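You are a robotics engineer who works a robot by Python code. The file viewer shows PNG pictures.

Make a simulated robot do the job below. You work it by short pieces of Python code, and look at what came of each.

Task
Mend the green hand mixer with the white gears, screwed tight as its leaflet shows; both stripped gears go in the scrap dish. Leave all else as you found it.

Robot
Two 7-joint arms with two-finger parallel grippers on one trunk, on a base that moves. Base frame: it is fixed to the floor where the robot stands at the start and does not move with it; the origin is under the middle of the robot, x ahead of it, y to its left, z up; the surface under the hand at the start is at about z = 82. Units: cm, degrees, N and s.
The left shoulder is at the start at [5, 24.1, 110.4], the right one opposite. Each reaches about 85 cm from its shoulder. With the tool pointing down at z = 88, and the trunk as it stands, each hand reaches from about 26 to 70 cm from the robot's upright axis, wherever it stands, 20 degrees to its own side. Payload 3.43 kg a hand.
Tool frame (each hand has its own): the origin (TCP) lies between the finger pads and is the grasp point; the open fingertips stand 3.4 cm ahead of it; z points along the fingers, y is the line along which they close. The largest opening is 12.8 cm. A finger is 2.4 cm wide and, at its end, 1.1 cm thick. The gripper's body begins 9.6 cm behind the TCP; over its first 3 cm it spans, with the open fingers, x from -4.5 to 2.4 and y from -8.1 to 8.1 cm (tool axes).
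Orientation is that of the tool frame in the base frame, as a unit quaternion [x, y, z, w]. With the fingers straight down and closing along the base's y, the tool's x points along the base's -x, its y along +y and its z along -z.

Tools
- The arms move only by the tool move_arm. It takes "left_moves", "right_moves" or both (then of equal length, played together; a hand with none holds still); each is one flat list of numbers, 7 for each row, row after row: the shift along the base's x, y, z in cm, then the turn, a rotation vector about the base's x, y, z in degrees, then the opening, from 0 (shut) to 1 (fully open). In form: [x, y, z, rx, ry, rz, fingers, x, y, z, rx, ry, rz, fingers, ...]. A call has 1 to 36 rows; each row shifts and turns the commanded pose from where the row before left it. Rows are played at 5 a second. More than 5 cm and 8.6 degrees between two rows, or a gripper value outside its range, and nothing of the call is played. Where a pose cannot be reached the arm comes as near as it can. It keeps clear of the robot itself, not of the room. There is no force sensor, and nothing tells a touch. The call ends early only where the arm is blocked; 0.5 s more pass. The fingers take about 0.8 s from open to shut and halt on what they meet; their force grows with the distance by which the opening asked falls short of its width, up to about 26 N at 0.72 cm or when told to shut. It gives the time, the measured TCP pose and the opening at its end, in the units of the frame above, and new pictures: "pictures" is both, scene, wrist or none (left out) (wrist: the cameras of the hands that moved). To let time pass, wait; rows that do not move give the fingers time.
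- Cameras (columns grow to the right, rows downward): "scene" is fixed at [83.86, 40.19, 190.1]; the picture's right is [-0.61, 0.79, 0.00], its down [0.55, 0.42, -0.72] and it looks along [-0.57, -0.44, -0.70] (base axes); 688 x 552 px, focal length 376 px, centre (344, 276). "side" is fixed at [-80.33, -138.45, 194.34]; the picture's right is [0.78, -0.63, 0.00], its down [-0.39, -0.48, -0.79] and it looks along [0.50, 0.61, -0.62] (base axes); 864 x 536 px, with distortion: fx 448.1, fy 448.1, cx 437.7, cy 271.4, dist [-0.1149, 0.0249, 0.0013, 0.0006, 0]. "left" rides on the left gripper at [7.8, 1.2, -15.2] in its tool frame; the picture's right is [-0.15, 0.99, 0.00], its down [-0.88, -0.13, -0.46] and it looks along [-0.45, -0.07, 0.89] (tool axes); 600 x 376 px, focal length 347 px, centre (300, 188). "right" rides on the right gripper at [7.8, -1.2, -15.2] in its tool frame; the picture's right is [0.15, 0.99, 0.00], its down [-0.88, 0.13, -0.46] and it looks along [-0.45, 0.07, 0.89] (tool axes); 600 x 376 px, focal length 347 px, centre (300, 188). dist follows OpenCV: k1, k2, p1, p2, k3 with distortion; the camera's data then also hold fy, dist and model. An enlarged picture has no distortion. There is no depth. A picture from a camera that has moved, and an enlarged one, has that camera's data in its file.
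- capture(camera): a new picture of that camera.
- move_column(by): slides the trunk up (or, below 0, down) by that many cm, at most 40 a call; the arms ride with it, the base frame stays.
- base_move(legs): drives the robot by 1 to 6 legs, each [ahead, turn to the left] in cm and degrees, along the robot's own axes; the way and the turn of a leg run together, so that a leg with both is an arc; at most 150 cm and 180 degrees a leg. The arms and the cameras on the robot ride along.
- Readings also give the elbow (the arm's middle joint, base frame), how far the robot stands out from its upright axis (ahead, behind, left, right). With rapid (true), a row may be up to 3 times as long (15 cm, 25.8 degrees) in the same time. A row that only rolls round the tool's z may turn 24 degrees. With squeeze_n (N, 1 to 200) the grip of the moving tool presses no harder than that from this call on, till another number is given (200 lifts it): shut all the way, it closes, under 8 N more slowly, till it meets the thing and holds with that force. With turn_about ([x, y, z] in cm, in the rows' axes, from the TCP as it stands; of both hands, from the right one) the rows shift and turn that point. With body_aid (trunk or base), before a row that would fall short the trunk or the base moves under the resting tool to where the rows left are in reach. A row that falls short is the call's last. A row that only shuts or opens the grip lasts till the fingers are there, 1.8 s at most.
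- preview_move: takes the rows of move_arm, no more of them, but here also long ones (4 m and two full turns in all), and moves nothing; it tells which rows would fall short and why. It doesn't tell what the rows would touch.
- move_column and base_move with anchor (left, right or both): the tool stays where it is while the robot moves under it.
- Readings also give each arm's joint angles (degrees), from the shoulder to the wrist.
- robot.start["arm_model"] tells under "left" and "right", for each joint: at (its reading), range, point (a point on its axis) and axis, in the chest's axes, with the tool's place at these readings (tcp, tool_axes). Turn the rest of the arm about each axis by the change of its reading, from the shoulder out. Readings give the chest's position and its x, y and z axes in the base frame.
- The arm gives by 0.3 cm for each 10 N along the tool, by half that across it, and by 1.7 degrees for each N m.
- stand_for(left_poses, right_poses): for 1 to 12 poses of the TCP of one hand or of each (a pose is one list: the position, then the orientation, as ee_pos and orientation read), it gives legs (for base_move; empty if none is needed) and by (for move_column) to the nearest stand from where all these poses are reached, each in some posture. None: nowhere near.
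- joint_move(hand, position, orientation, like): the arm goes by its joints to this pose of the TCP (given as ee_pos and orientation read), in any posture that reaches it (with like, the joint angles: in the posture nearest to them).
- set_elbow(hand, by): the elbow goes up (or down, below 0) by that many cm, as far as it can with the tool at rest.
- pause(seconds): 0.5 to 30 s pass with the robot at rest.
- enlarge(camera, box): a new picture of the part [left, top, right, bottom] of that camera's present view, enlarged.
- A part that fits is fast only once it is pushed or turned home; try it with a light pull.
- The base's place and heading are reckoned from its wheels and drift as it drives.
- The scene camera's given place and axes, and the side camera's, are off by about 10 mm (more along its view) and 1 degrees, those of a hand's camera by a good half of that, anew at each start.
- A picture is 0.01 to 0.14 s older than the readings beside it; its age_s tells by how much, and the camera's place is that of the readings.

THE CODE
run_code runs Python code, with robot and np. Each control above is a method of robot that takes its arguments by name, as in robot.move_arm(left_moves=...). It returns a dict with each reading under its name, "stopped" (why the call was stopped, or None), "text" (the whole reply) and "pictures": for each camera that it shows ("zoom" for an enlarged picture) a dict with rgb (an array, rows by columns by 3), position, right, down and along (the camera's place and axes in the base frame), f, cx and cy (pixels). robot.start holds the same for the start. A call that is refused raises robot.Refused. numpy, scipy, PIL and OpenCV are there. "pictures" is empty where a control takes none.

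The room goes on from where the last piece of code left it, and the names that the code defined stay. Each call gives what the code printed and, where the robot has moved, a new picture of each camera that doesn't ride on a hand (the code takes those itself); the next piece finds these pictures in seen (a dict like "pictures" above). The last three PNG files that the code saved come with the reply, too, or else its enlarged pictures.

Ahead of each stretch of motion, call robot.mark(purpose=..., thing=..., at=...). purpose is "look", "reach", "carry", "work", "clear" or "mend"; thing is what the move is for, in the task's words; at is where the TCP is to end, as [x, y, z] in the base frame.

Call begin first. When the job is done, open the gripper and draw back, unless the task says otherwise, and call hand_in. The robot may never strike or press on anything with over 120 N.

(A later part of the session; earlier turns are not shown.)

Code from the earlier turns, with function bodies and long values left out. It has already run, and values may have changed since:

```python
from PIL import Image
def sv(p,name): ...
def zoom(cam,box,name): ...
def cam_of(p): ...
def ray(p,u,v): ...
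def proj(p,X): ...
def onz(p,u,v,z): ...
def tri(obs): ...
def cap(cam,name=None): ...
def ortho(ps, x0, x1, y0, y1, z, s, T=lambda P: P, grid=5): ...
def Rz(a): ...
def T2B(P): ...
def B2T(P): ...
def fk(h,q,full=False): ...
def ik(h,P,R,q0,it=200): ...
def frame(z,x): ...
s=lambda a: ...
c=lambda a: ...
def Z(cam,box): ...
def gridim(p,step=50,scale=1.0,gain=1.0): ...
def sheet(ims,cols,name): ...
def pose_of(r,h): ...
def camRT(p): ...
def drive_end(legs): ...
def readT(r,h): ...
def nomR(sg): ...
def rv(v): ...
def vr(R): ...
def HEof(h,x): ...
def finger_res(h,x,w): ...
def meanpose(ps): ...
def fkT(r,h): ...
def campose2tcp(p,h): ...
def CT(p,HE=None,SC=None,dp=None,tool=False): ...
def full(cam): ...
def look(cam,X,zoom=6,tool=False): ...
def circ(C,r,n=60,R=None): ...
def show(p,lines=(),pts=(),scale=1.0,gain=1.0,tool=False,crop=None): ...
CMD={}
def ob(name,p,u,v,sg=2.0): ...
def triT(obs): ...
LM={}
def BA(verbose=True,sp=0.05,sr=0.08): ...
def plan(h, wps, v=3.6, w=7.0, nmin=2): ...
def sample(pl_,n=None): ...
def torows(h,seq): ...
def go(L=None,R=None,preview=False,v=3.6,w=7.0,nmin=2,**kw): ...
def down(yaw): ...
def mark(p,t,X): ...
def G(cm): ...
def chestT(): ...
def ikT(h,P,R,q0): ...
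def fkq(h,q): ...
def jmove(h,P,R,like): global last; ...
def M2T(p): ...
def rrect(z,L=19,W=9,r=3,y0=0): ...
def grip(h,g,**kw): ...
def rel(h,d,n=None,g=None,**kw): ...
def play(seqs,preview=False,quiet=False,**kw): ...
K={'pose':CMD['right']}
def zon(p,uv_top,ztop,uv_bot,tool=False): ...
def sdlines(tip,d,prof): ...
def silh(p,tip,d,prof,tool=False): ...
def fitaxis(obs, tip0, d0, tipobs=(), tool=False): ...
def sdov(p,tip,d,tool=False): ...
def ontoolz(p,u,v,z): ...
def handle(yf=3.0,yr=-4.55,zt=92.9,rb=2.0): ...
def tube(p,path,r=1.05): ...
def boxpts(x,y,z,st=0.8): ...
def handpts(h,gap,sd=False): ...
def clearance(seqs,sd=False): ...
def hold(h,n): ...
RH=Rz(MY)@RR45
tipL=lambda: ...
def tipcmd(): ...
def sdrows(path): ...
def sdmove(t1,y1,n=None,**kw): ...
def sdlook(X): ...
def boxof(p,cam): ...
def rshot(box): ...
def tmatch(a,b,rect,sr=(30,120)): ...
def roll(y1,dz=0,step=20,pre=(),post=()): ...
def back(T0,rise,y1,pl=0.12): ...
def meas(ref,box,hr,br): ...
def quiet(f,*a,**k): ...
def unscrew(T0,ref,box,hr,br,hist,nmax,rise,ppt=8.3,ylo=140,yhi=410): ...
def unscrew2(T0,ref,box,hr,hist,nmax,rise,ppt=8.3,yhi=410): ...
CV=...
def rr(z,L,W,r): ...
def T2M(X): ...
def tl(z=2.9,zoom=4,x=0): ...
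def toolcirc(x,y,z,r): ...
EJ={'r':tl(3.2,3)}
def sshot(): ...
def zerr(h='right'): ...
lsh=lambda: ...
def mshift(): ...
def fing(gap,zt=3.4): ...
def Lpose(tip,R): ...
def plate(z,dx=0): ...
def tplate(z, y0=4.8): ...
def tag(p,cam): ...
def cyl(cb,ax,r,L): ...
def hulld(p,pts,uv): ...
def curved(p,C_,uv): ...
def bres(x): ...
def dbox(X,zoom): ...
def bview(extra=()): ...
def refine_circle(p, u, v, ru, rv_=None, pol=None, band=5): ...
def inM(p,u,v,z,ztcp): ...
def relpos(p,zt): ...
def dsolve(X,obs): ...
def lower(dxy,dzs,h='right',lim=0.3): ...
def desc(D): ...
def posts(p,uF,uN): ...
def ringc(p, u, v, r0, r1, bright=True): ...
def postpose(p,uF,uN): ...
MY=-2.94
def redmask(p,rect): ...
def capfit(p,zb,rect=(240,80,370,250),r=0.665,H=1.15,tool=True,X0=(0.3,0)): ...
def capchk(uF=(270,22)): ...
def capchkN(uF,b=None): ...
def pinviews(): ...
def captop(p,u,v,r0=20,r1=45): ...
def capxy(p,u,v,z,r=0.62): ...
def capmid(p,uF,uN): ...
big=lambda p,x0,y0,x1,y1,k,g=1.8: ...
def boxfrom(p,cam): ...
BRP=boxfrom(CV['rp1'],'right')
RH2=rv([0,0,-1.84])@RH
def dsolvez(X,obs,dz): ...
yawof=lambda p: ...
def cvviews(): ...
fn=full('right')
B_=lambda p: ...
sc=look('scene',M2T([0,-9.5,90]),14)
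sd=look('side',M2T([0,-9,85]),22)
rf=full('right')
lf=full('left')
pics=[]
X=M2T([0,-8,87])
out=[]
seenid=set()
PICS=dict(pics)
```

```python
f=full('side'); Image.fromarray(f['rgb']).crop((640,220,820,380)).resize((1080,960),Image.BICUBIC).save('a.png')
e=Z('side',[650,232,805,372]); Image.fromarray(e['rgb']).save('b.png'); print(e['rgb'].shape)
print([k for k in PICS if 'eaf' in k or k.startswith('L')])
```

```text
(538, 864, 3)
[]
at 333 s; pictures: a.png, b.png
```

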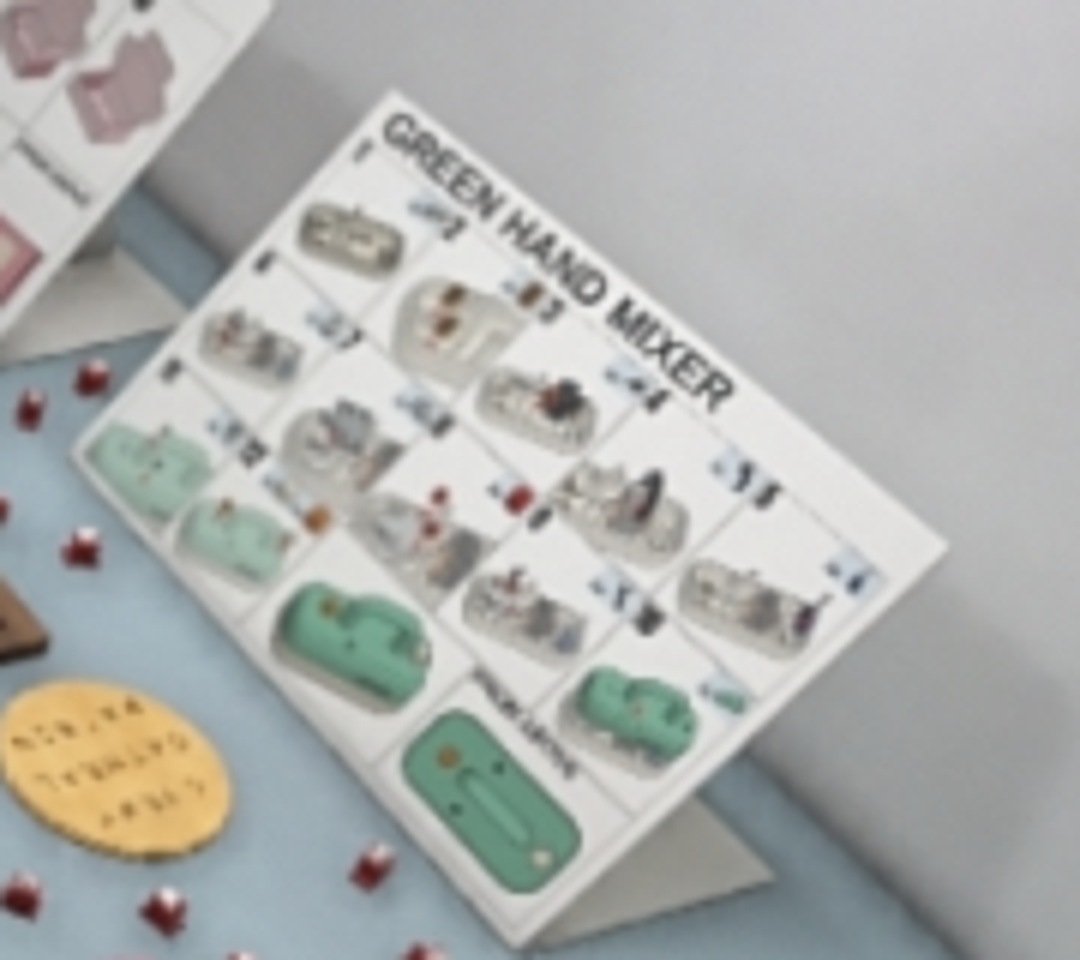

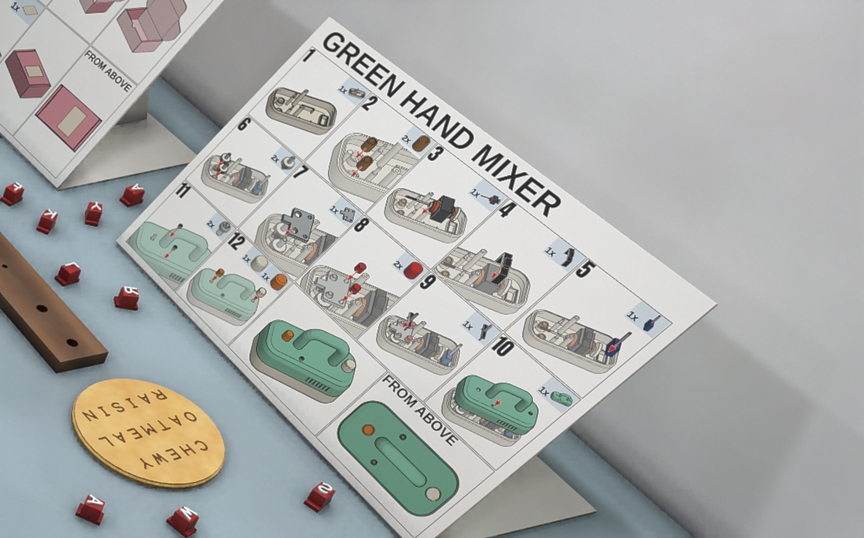

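```python
def sidebox(u,v,w):  # u,v in the last enlarged picture
    k=140/538; uu=727.5+(u-432)*k; vv=232+v*k; return [uu-w/2,vv-w*0.31,uu+w/2,vv+w*0.31]
ims=[]
for u,v,w in [(305,108,32),(590,335,42),(235,175,32),(425,340,36)]:
    ims.append(Image.fromarray(Z('side',sidebox(u,v,w))['rgb']))
sheet(ims,2,'a.png')
ims=[]
for bx in [[15,205,105,300],[50,250,100,300]]:
    ims.append(Image.fromarray(Z('scene',bx)['rgb']))
sheet(ims,2,'b.png')
```

```text
at 333 s; pictures: a.png, b.png
```

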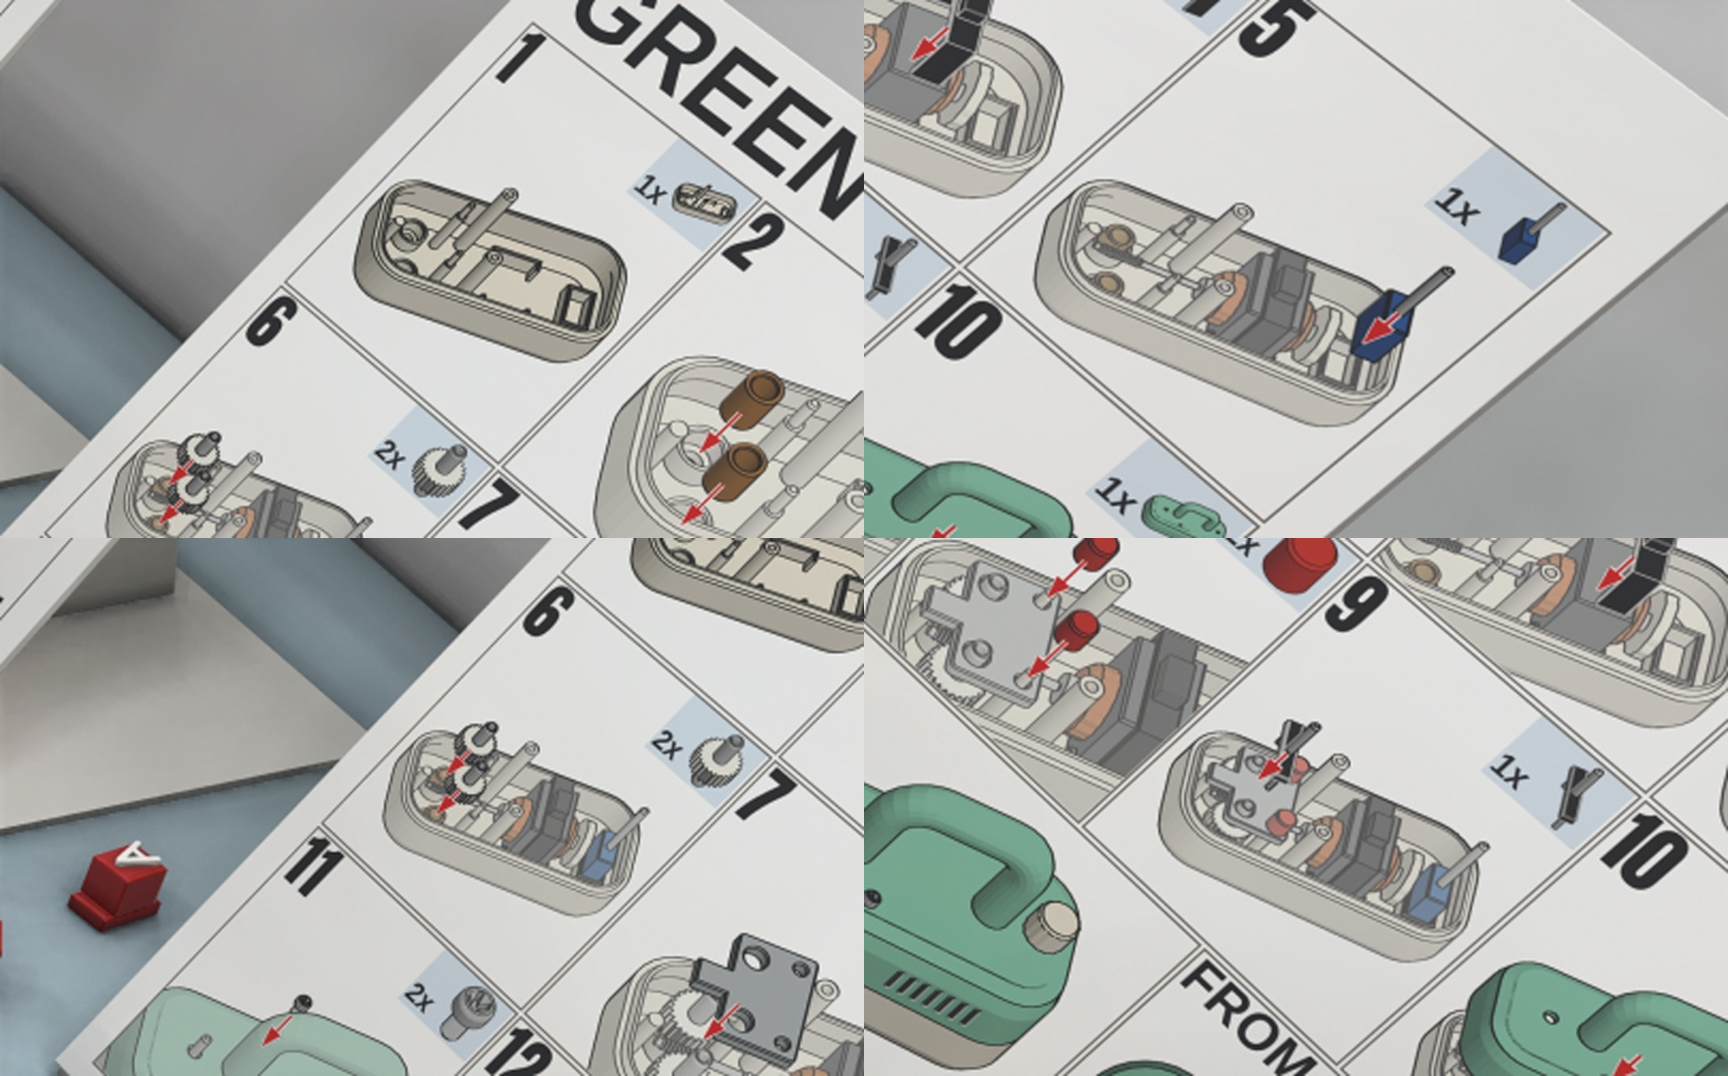

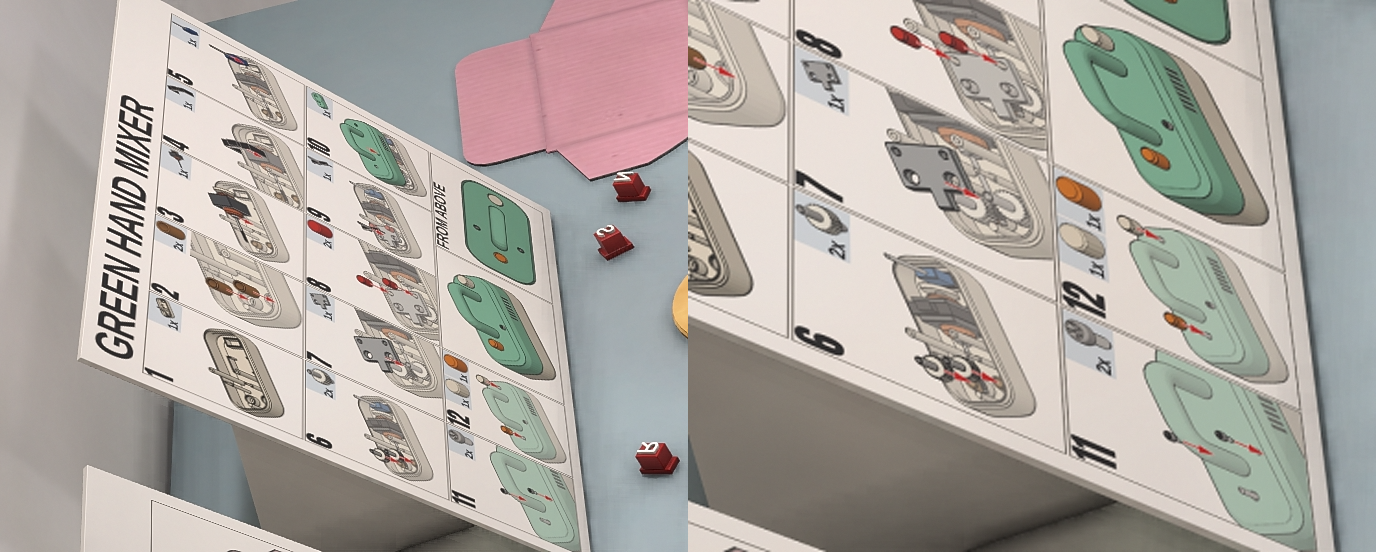

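```python
CV['try']=CMD['right']
mark('mend','green cover',CV['park'][0])
P0=CMD['right'][0]
go(R=[(P0+[0,0,1.5],RH2,0,0.7),(P0+[0,0,3.5],RH2,0,1.2),(P0+[0,0.5,6.2],RH2,0,1.8)])
sc=look('scene',M2T([0,-9.5,90]),14); sd=look('side',M2T([0,-7,86]),22)
sheet([show(sc,gain=1.3),show(sd,gain=1.2)],2,'a.png')
```

```text
right n 6 t 334.9 pos [ 60.128 -17.92  102.8  ] err [-0.022  0.19   0.2  ] [-0.078  0.226  0.073] gap 2.01 q [79, 51, -72, 131, 100, -58, -11]
at 335 s; pictures: scene, side, a.png
```

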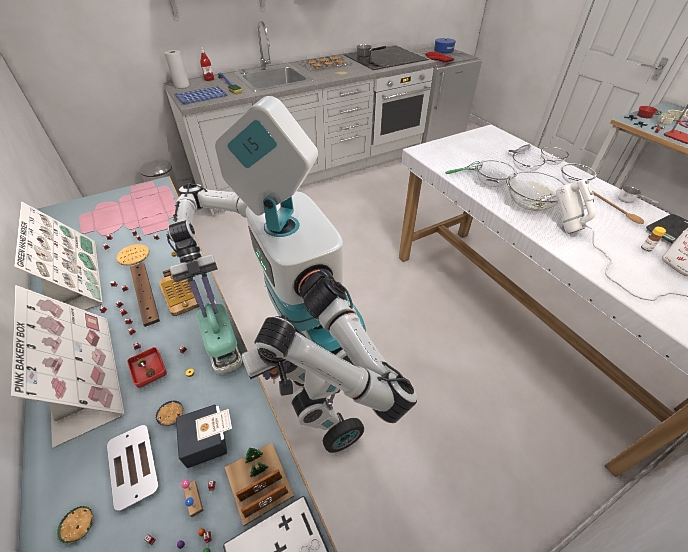

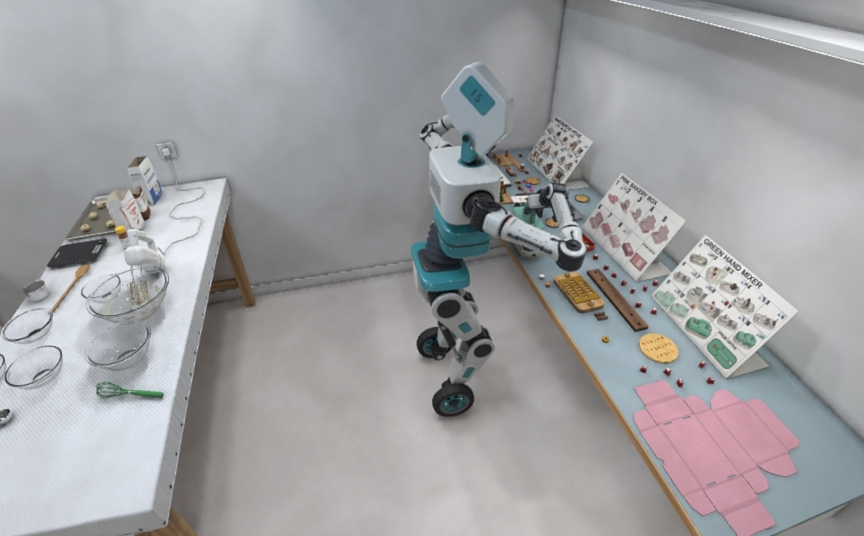

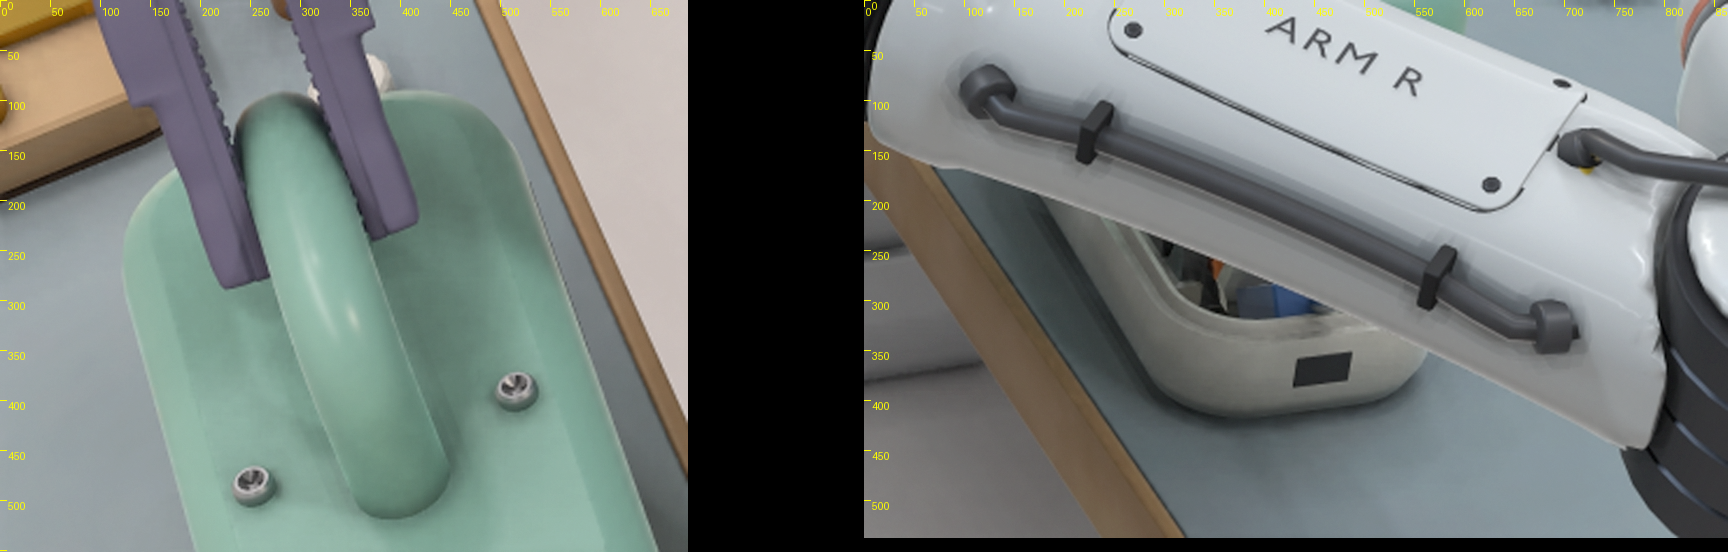

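```python
P0=CMD['right'][0]; PK=CV['park'][0].copy()
wp=[(PK+[0.5,-8,11.2],RH2,0),(PK+[0.1,-1.2,8.0],RH,0),(PK+[0,0,2.0],RH,0,2.2),(PK+[0,0,0.05],RH,0,0.8)]
sq={'right':sample(plan('right',wp))}; print(len(sq['right']),clearance(sq,True)); print(np.array([x[0] for x in sq['right']]))
r=play(sq); print(zerr())
a=rshot(BRP); print(tmatch(CV['rp0'],a,(0,200,130,300),(30,30)))
sd=look('side',M2T([0,-6,87]),24); sc=look('scene',M2T([0,-7,87]),14)
sheet([show(a),show(CV['rp0']),show(sd,gain=1.2),show(sc)],2,'a.png')
```

```text
12 [27.8 24.7 20.7 16.9 13.2  9.   7.2  7.   7.8  8.3  8.5  8.5]
[[ 60.121 -16.996 102.6  ]
 [ 60.022 -13.714 102.594]
 [ 59.869  -9.467 102.574]
 [ 59.696  -5.354 102.539]
 [ 59.503  -1.277 102.377]
 [ 59.242   3.178 100.523]
 [ 59.126   4.83   98.173]
 [ 59.075   5.436  95.294]
 [ 59.058   5.631  93.184]
 [ 59.058   5.631  91.98 ]
 [ 59.058   5.631  91.429]
 [ 59.058   5.631  91.35 ]]
right n 12 t 337.4 pos [59.024  5.928 91.52 ] err [-0.034  0.297  0.17 ] [ 0.078  0.101 -0.305] gap 2.01 q [76, 5, -92, 105, 66, -46, 13]
0.19554379403810174
[ 0.    -0.601  0.936]
at 337 s; pictures: scene, side, a.png
```

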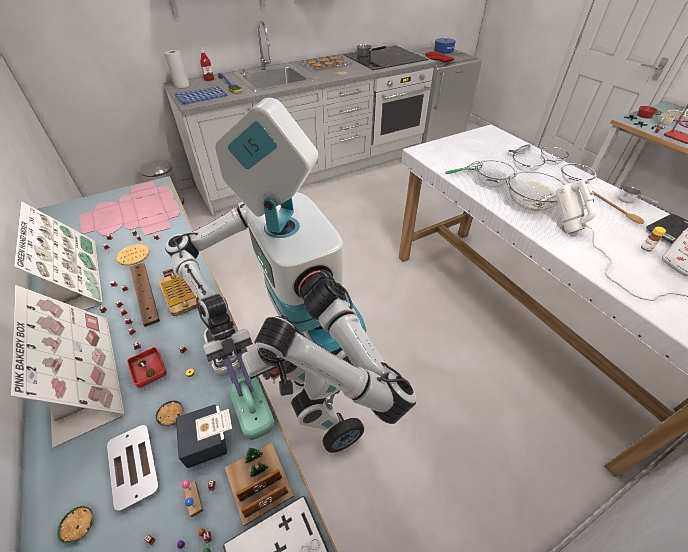

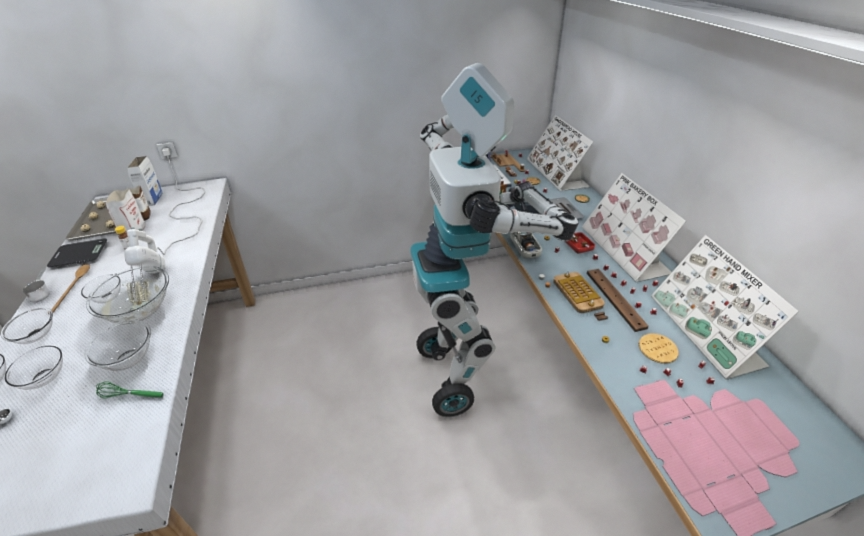

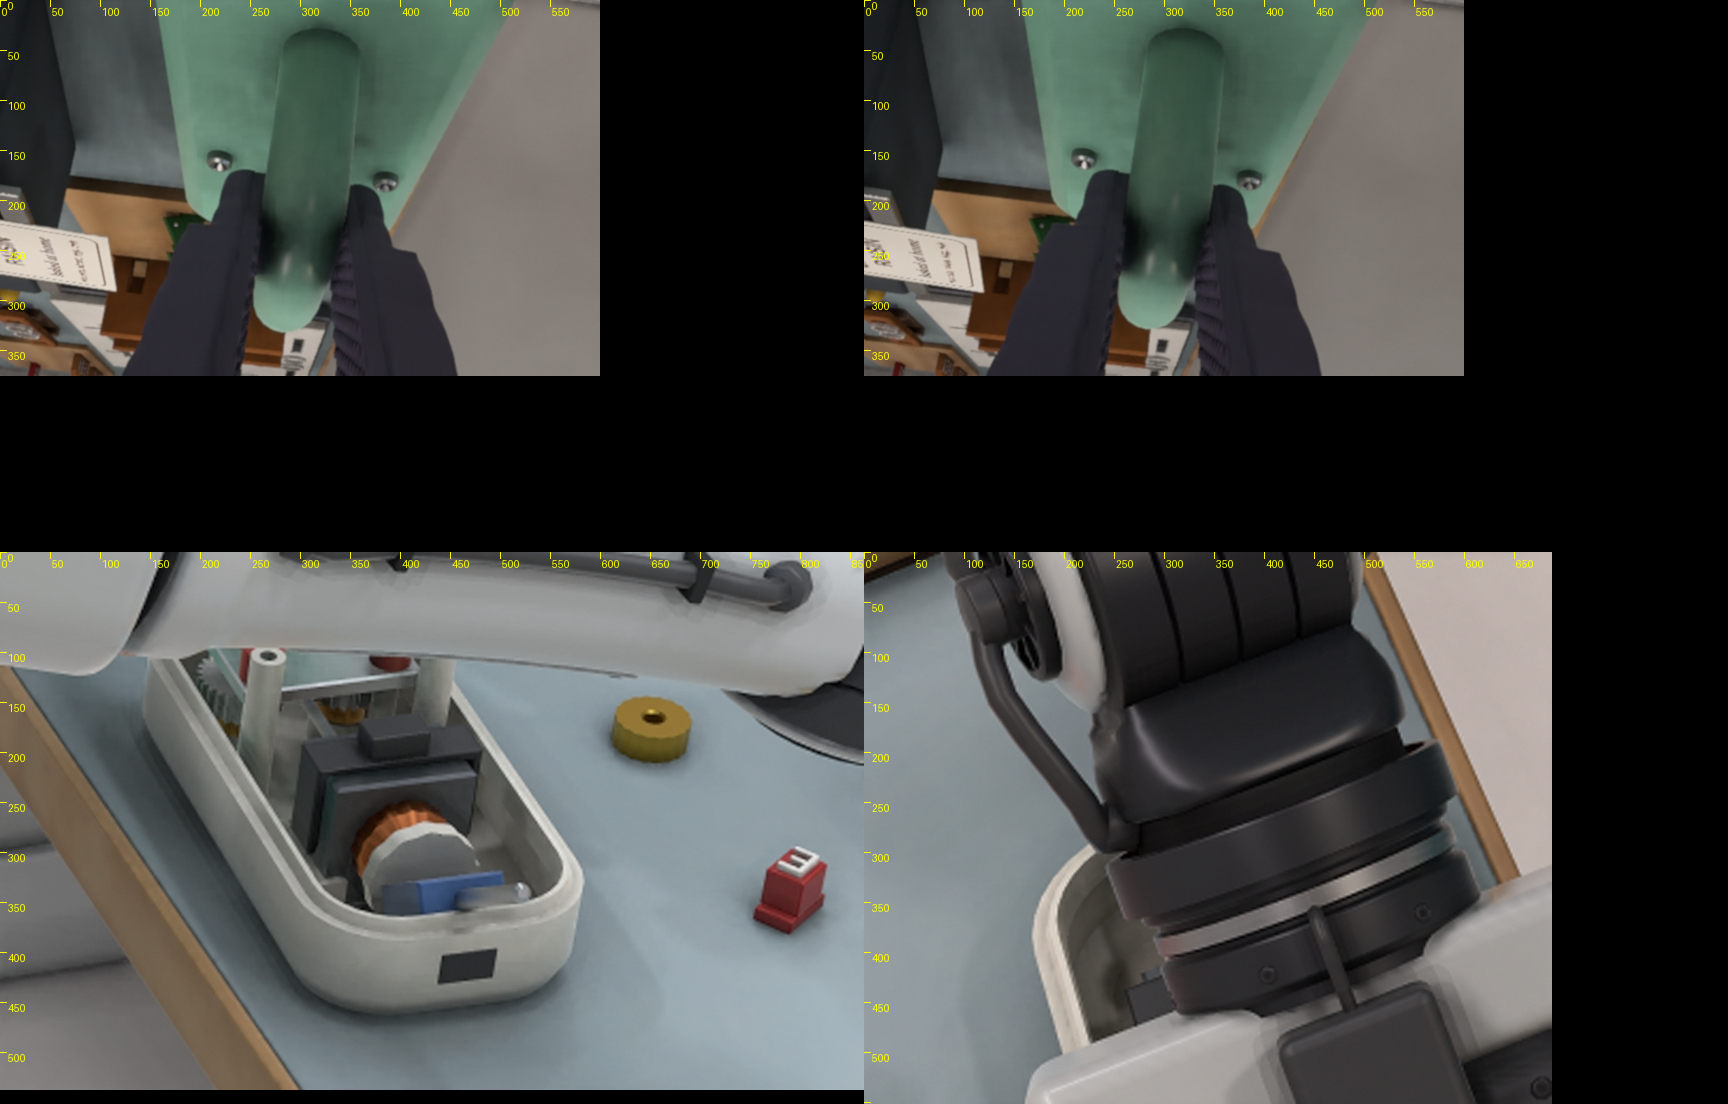

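```python
def onx(p,u,v,x):
    o,d=ray(CT(p),u,v); return o+d*(x-o[0])/d[0]
print('post N',onz(CT(sd),269,104,88.77),M2T([-2.88,1.6,88.77]))
for x in (59.6,59.9,60.2):
    t=onx(sd,524,340,x); b_=onx(sd,456,347,x); d=t-b_; print(x,t,b_,np.linalg.norm(d),np.degrees(np.arctan2(-d[1],d[2])))
p=PICS['GO.d']
for x in (59.6,59.9,60.2):
    t=onx(p,640,400,x); b_=onx(p,596,484,x); d=t-b_; print(x,t,b_,np.linalg.norm(d),np.degrees(np.arctan2(-d[1],d[2])))
print('old posts',onz(CT(p),397,253,88.77))
sd2=look('side',M2T([0,-9,86]),40); sheet([show(sd2,gain=1.2)],1,'a.png')
```

```text
post N [ 57.793 -13.289  88.77 ] [ 57.757 -12.957  88.77 ]
59.6 [ 59.6   -27.938  89.439] [ 59.6   -24.045  86.512] 4.870574702985532 53.06180829767662
59.9 [ 59.9   -27.419  89.03 ] [ 59.9   -23.511  86.091] 4.889732365290763 53.061808297676315
60.2 [ 60.2  -26.9   88.62] [ 60.2   -22.977  85.67 ] 4.908890027596039 53.06180829767641
59.6 [ 59.6   -26.096  91.305] [ 59.6   -24.322  87.058] 4.602977572118528 22.66588874386787
59.9 [ 59.9   -25.57   90.903] [ 59.9   -23.789  86.639] 4.621082681946956 22.665888743867907
60.2 [ 60.2   -25.044  90.501] [ 60.2   -23.256  86.22 ] 4.639187791775437 22.66588874386767
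old posts [ 57.564 -13.37   88.77 ]
at 337 s; pictures: a.png
```

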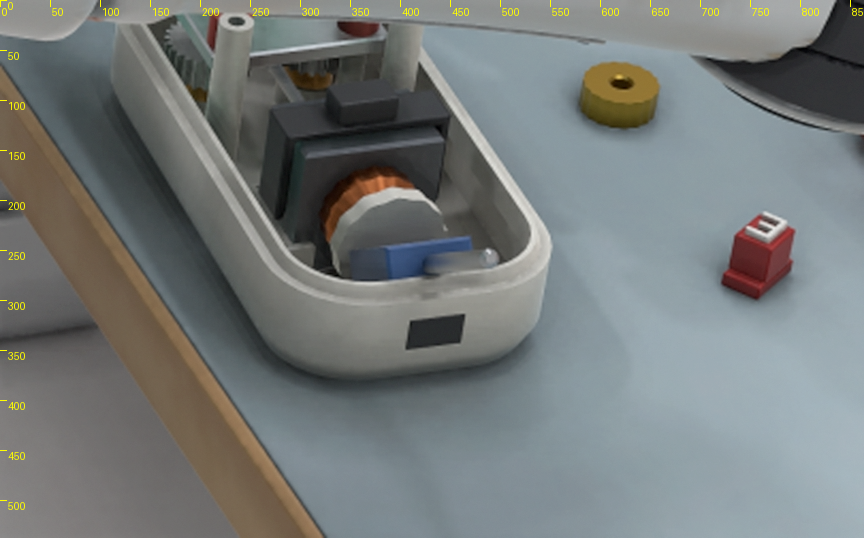

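```python
P0=CMD['right'][0]+[0,0,-0.08]
mark('clear','green cover',P0-RH[:,2]*5)
play({'right':[(P0,RH,0),(P0,RH,G(4.4))]}); CV['park2']=CMD['right']; CV['rp2']=rshot(BRP)
def RT_(t,yaw=MY): return rv([0,0,yaw])@frame([0,s(t),-c(t)],[0,-c(t),-s(t)])
RS0=RT_(50); TIPS=np.array([60.0,-26.8,88.8]); PH=TIPS-RS0[:,2]*5.6-[0.1,0.05,0]
mark('mend','switch',TIPS-RS0[:,2]*0.8)
wp=[(P0-RH[:,2]*3.0,RH,G(4.4),2.0),(P0+[0.2,-7.5,5.6],RH,G(4.0)),(P0+[0.7,-22,6.0],RS0,G(2.6)),(PH+[0,1.5,3.6],RS0,G(2.6)),(PH,RS0,G(2.6),2.0)]
sq={'right':sample(plan('right',wp))}; print(len(sq['right']),clearance(sq,True)); print(np.array([x[0] for x in sq['right']]))
play(sq,preview=True)
```

```text
right n 2 t 338.1 pos [59.035  5.977 91.3  ] err [-0.023  0.346  0.03 ] [ 0.09   0.041 -0.159] gap 4.4 q [76, 5, -92, 104, 66, -46, 13]
14 [ 8.1  8.1  9.2 12.2 15.7 19.5 23.4 27.3 31.8 36.2 39.2 40.5 41.1 41.2]
[[ 59.038   5.402  91.598]
 [ 59.015   4.273  92.729]
 [ 59.07    1.84   94.866]
 [ 59.253  -1.74   96.858]
 [ 59.416  -5.413  97.059]
 [ 59.59   -9.334  97.187]
 [ 59.721 -13.339  97.255]
 [ 59.757 -17.304  97.263]
 [ 59.735 -21.874  97.087]
 [ 59.702 -26.322  96.697]
 [ 59.681 -29.328  96.128]
 [ 59.68  -30.58   94.832]
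 [ 59.68  -31.094  93.042]
 [ 59.68  -31.134  92.4  ]]
14 rows: every row is in reach
at 338 s; pictures: scene, side, 899_zoom.png
```

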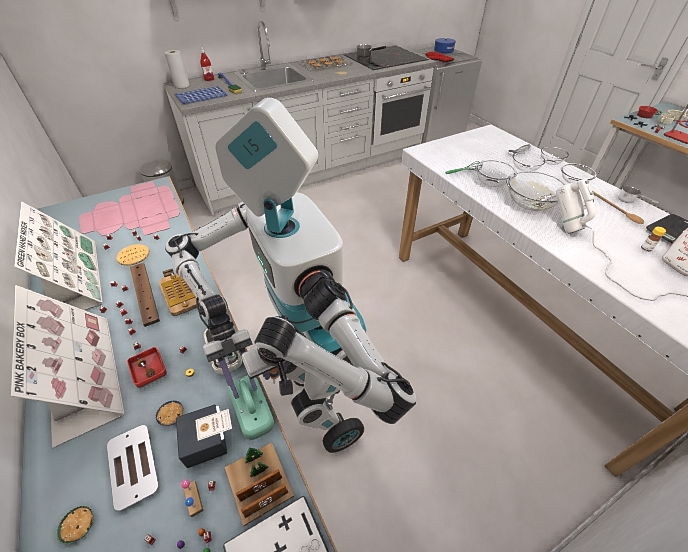

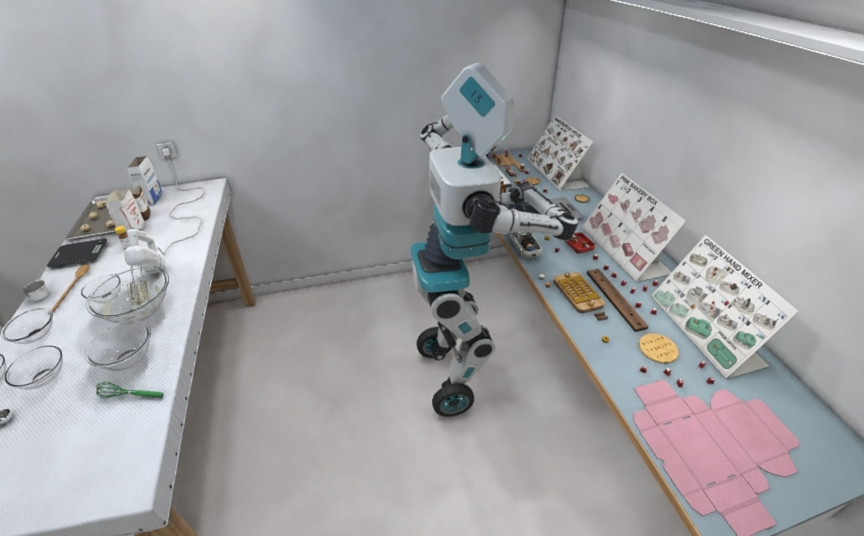

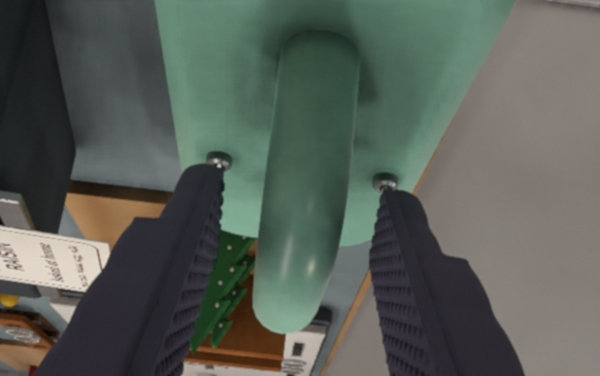

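```python
r=play(sq)
SW={}
SW['r']=look('right',M2T([0,-9.5,86.5]),4); SW['s']=look('scene',M2T([0,-9,86]),24); SW['d']=look('side',M2T([0,-9,86]),40); SW['l']=look('left',M2T([0,-9,86.5]),12)
sheet([show(SW['r'],gain=1.2),show(SW['s'],gain=1.2),show(SW['d'],gain=1.2),show(SW['l'],gain=1.3)],2,'a.png')
```

```text
right n 14 t 341.2 pos [ 59.708 -31.013  92.44 ] err [0.028 0.122 0.04 ] [-0.085  0.046 -0.189] gap 2.6 q [63, 79, -79, 127, 118, -46, -60]
at 341 s; pictures: scene, side, a.png
```

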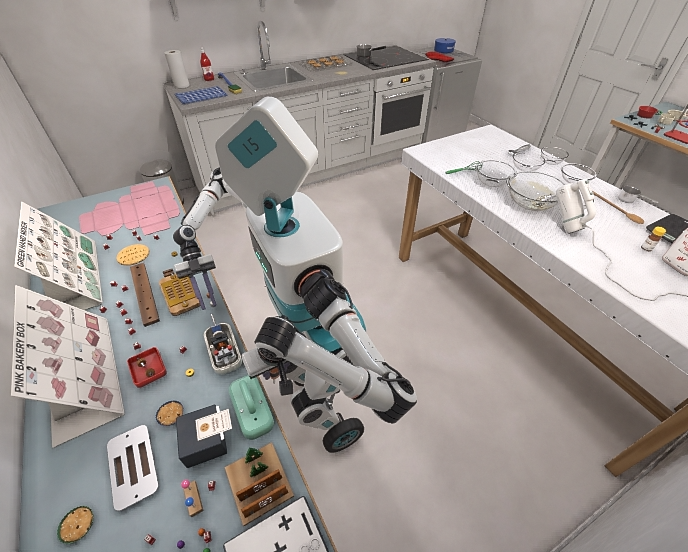

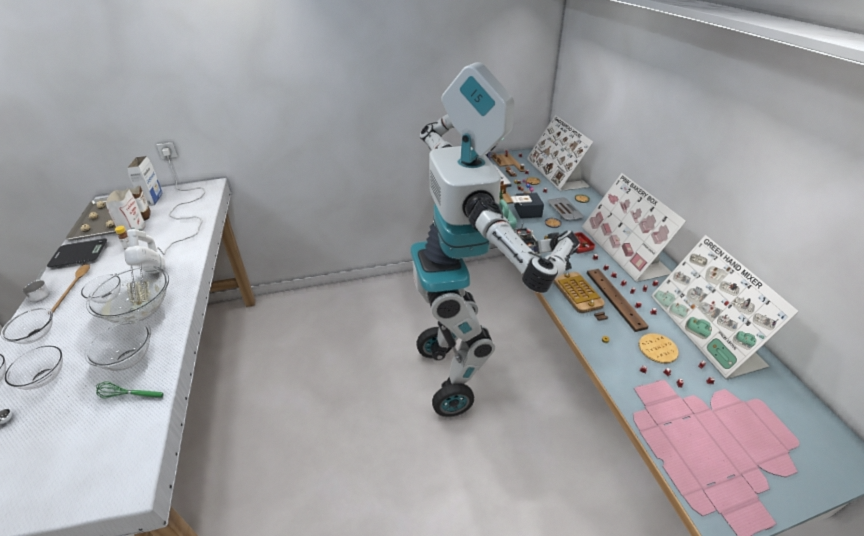

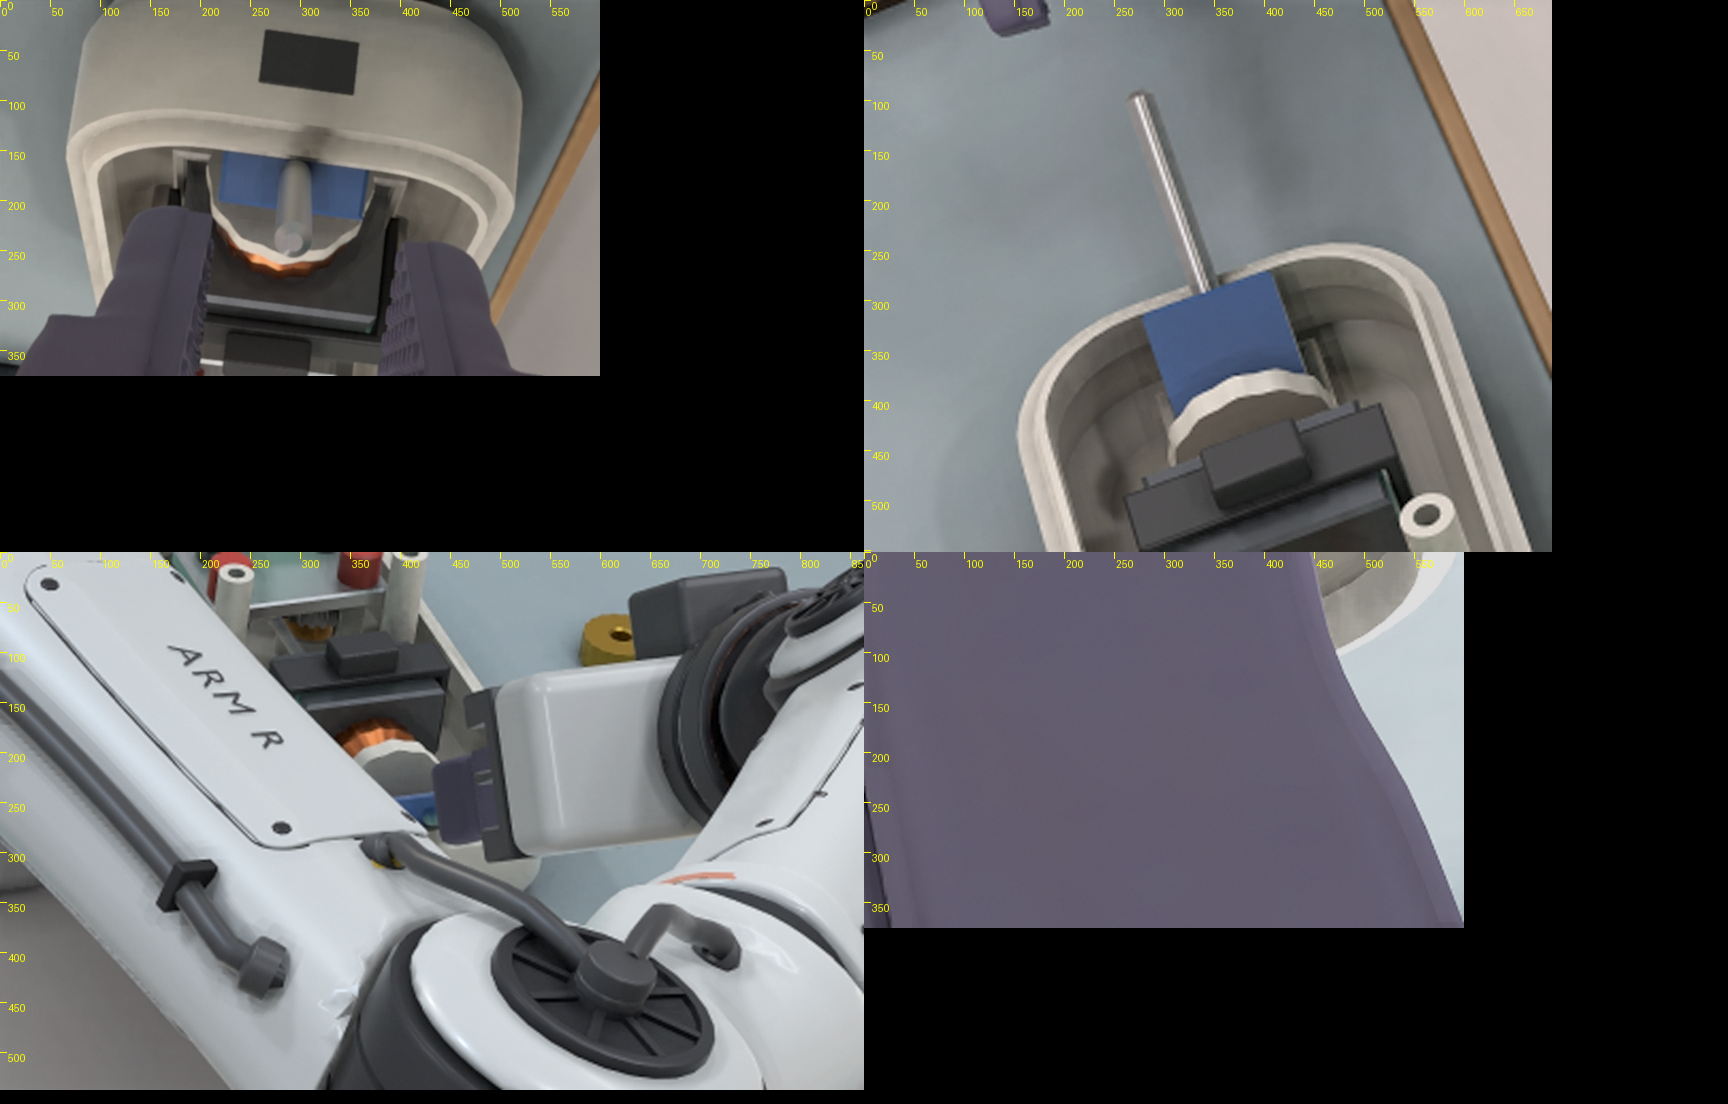

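```python
R_,S_,D_=SW['r'],SW['s'],sd2
for nm,o in [('tip',[(R_,291,242),(S_,275,92),(D_,490,257)]),('cF',[(R_,220,199),(S_,278,316),(D_,471,237)]),('cN',[(R_,363,219),(S_,407,270),(D_,388,247)]),('base',[(R_,296,172),(D_,428,265)])]:
    X,e=triT(o); print(nm,X,T2M(X),np.round(e,2), 'r+s',T2M(triT(o[:2])[0]))
print('post N scene',T2M(onz(CT(S_),563,514,88.77)),'side',T2M(onz(CT(D_),237,21,88.77)))
print('lip inner rear (scene)',[T2M(onz(CT(S_),u,v,86.0)) for u,v in [(250,322),(430,262)]],'outer',[T2M(onz(CT(S_),u,v,86.0)) for u,v in [(247,311),(427,251)]])
print('lip inner rear (right)',[T2M(onz(CT(R_),u,v,86.0)) for u,v in [(200,148),(390,172)]])
print('lip sides (scene)',T2M(onz(CT(S_),200,490,86.0)),T2M(onz(CT(S_),590,380,86.0)))
r6=look('right',M2T([0,-8,85.5]),7); s6=look('scene',M2T([0,-7.5,84.5]),40)
SW['r6']=r6; SW['s6']=s6
sheet([show(r6,gain=1.5,scale=1.4),show(s6,gain=1.6,scale=1.2)],2,'a.png')
```

```text
tip [ 60.057 -26.998  88.691] [  0.138 -12.305  88.691] [0.03 0.01 0.04] r+s [  0.127 -12.323  88.669]
cF [ 61.62  -22.953  86.387] [ 1.491 -8.185 86.387] [0.05 0.02 0.04] r+s [ 1.474 -8.192 86.366]
cN [ 58.887 -22.841  86.416] [-1.244 -8.213 86.416] [0.06 0.04 0.09] r+s [-1.283 -8.205 86.385]
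base [ 60.207 -23.197  85.772] [ 0.093 -8.501 85.772] [0.02 0.02] r+s [ 0.093 -8.501 85.772]
post N scene [-2.765  1.599 88.77 ] side [-2.819  1.292 88.77 ]
lip inner rear (scene) [array([ 2.103, -8.622, 86.   ]), array([-1.755, -8.545, 86.   ])] outer [array([ 2.099, -8.951, 86.   ]), array([-1.767, -8.876, 86.   ])]
lip inner rear (right) [array([ 1.878, -9.518, 86.   ]), array([-1.584, -9.602, 86.   ])]
lip sides (scene) [ 3.982 -4.625 86.   ] [-4.091 -3.855 86.   ]
at 341 s; pictures: a.png
```

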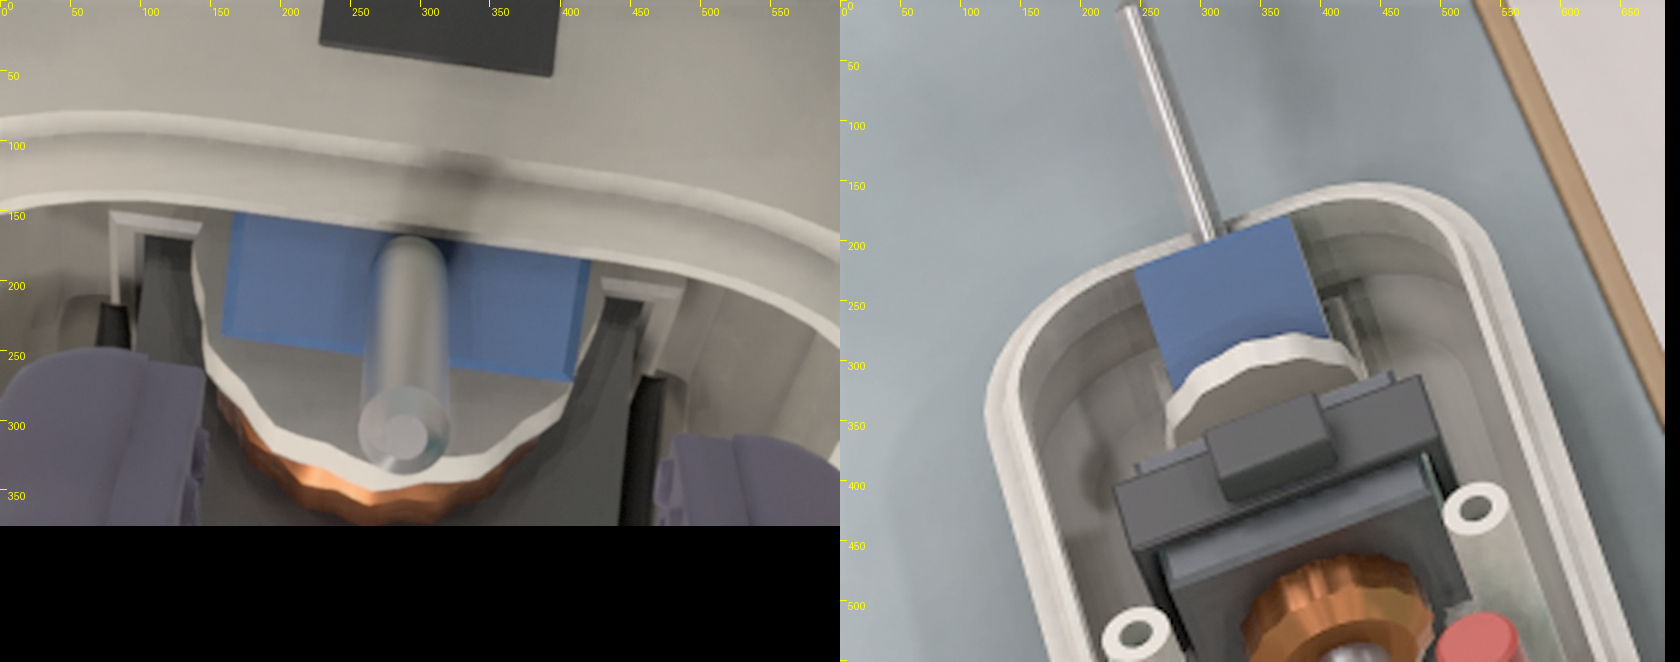

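```python
print('fan top rear edge',T2M(triT([(r6,283,336),(s6,362,279)])[0]),'front edge',T2M(triT([(r6,281,351),(s6,366,298)])[0]))
for z_ in (82.4,83,83.4,83.8): print(z_,'pocket corner',T2M(onz(CT(s6),417,248,z_)),T2M(onz(CT(s6),400,253,z_)),'left',T2M(onz(CT(s6),256,305,z_)))
im=Image.fromarray(np.clip(s6['rgb'][160:400,220:480]*2.2,0,255).astype(np.uint8)).resize((1040,960),Image.BICUBIC); im.save('a.png')
e=Z('side',sidebox(322,118,13)); e2=Z('side',sidebox(615,350,15)); e3=Z('side',sidebox(645,320,12)); e4=Z('side',sidebox(520,295,13))
sheet([Image.fromarray(x['rgb']) for x in (e,e2,e3,e4)],2,'b.png')
```

```text
fan top rear edge [-0.245 -5.659 86.338] front edge [-0.233 -5.127 86.328]
82.4 pocket corner [-1.56  -9.381 82.4  ] [-1.188 -9.409 82.4  ] left [ 1.994 -9.379 82.4  ]
83 pocket corner [-1.575 -8.862 83.   ] [-1.206 -8.889 83.   ] left [ 1.958 -8.86  83.   ]
83.4 pocket corner [-1.586 -8.515 83.4  ] [-1.218 -8.543 83.4  ] left [ 1.934 -8.513 83.4  ]
83.8 pocket corner [-1.596 -8.168 83.8  ] [-1.23  -8.196 83.8  ] left [ 1.91  -8.166 83.8  ]
at 341 s; pictures: a.png, b.png
```

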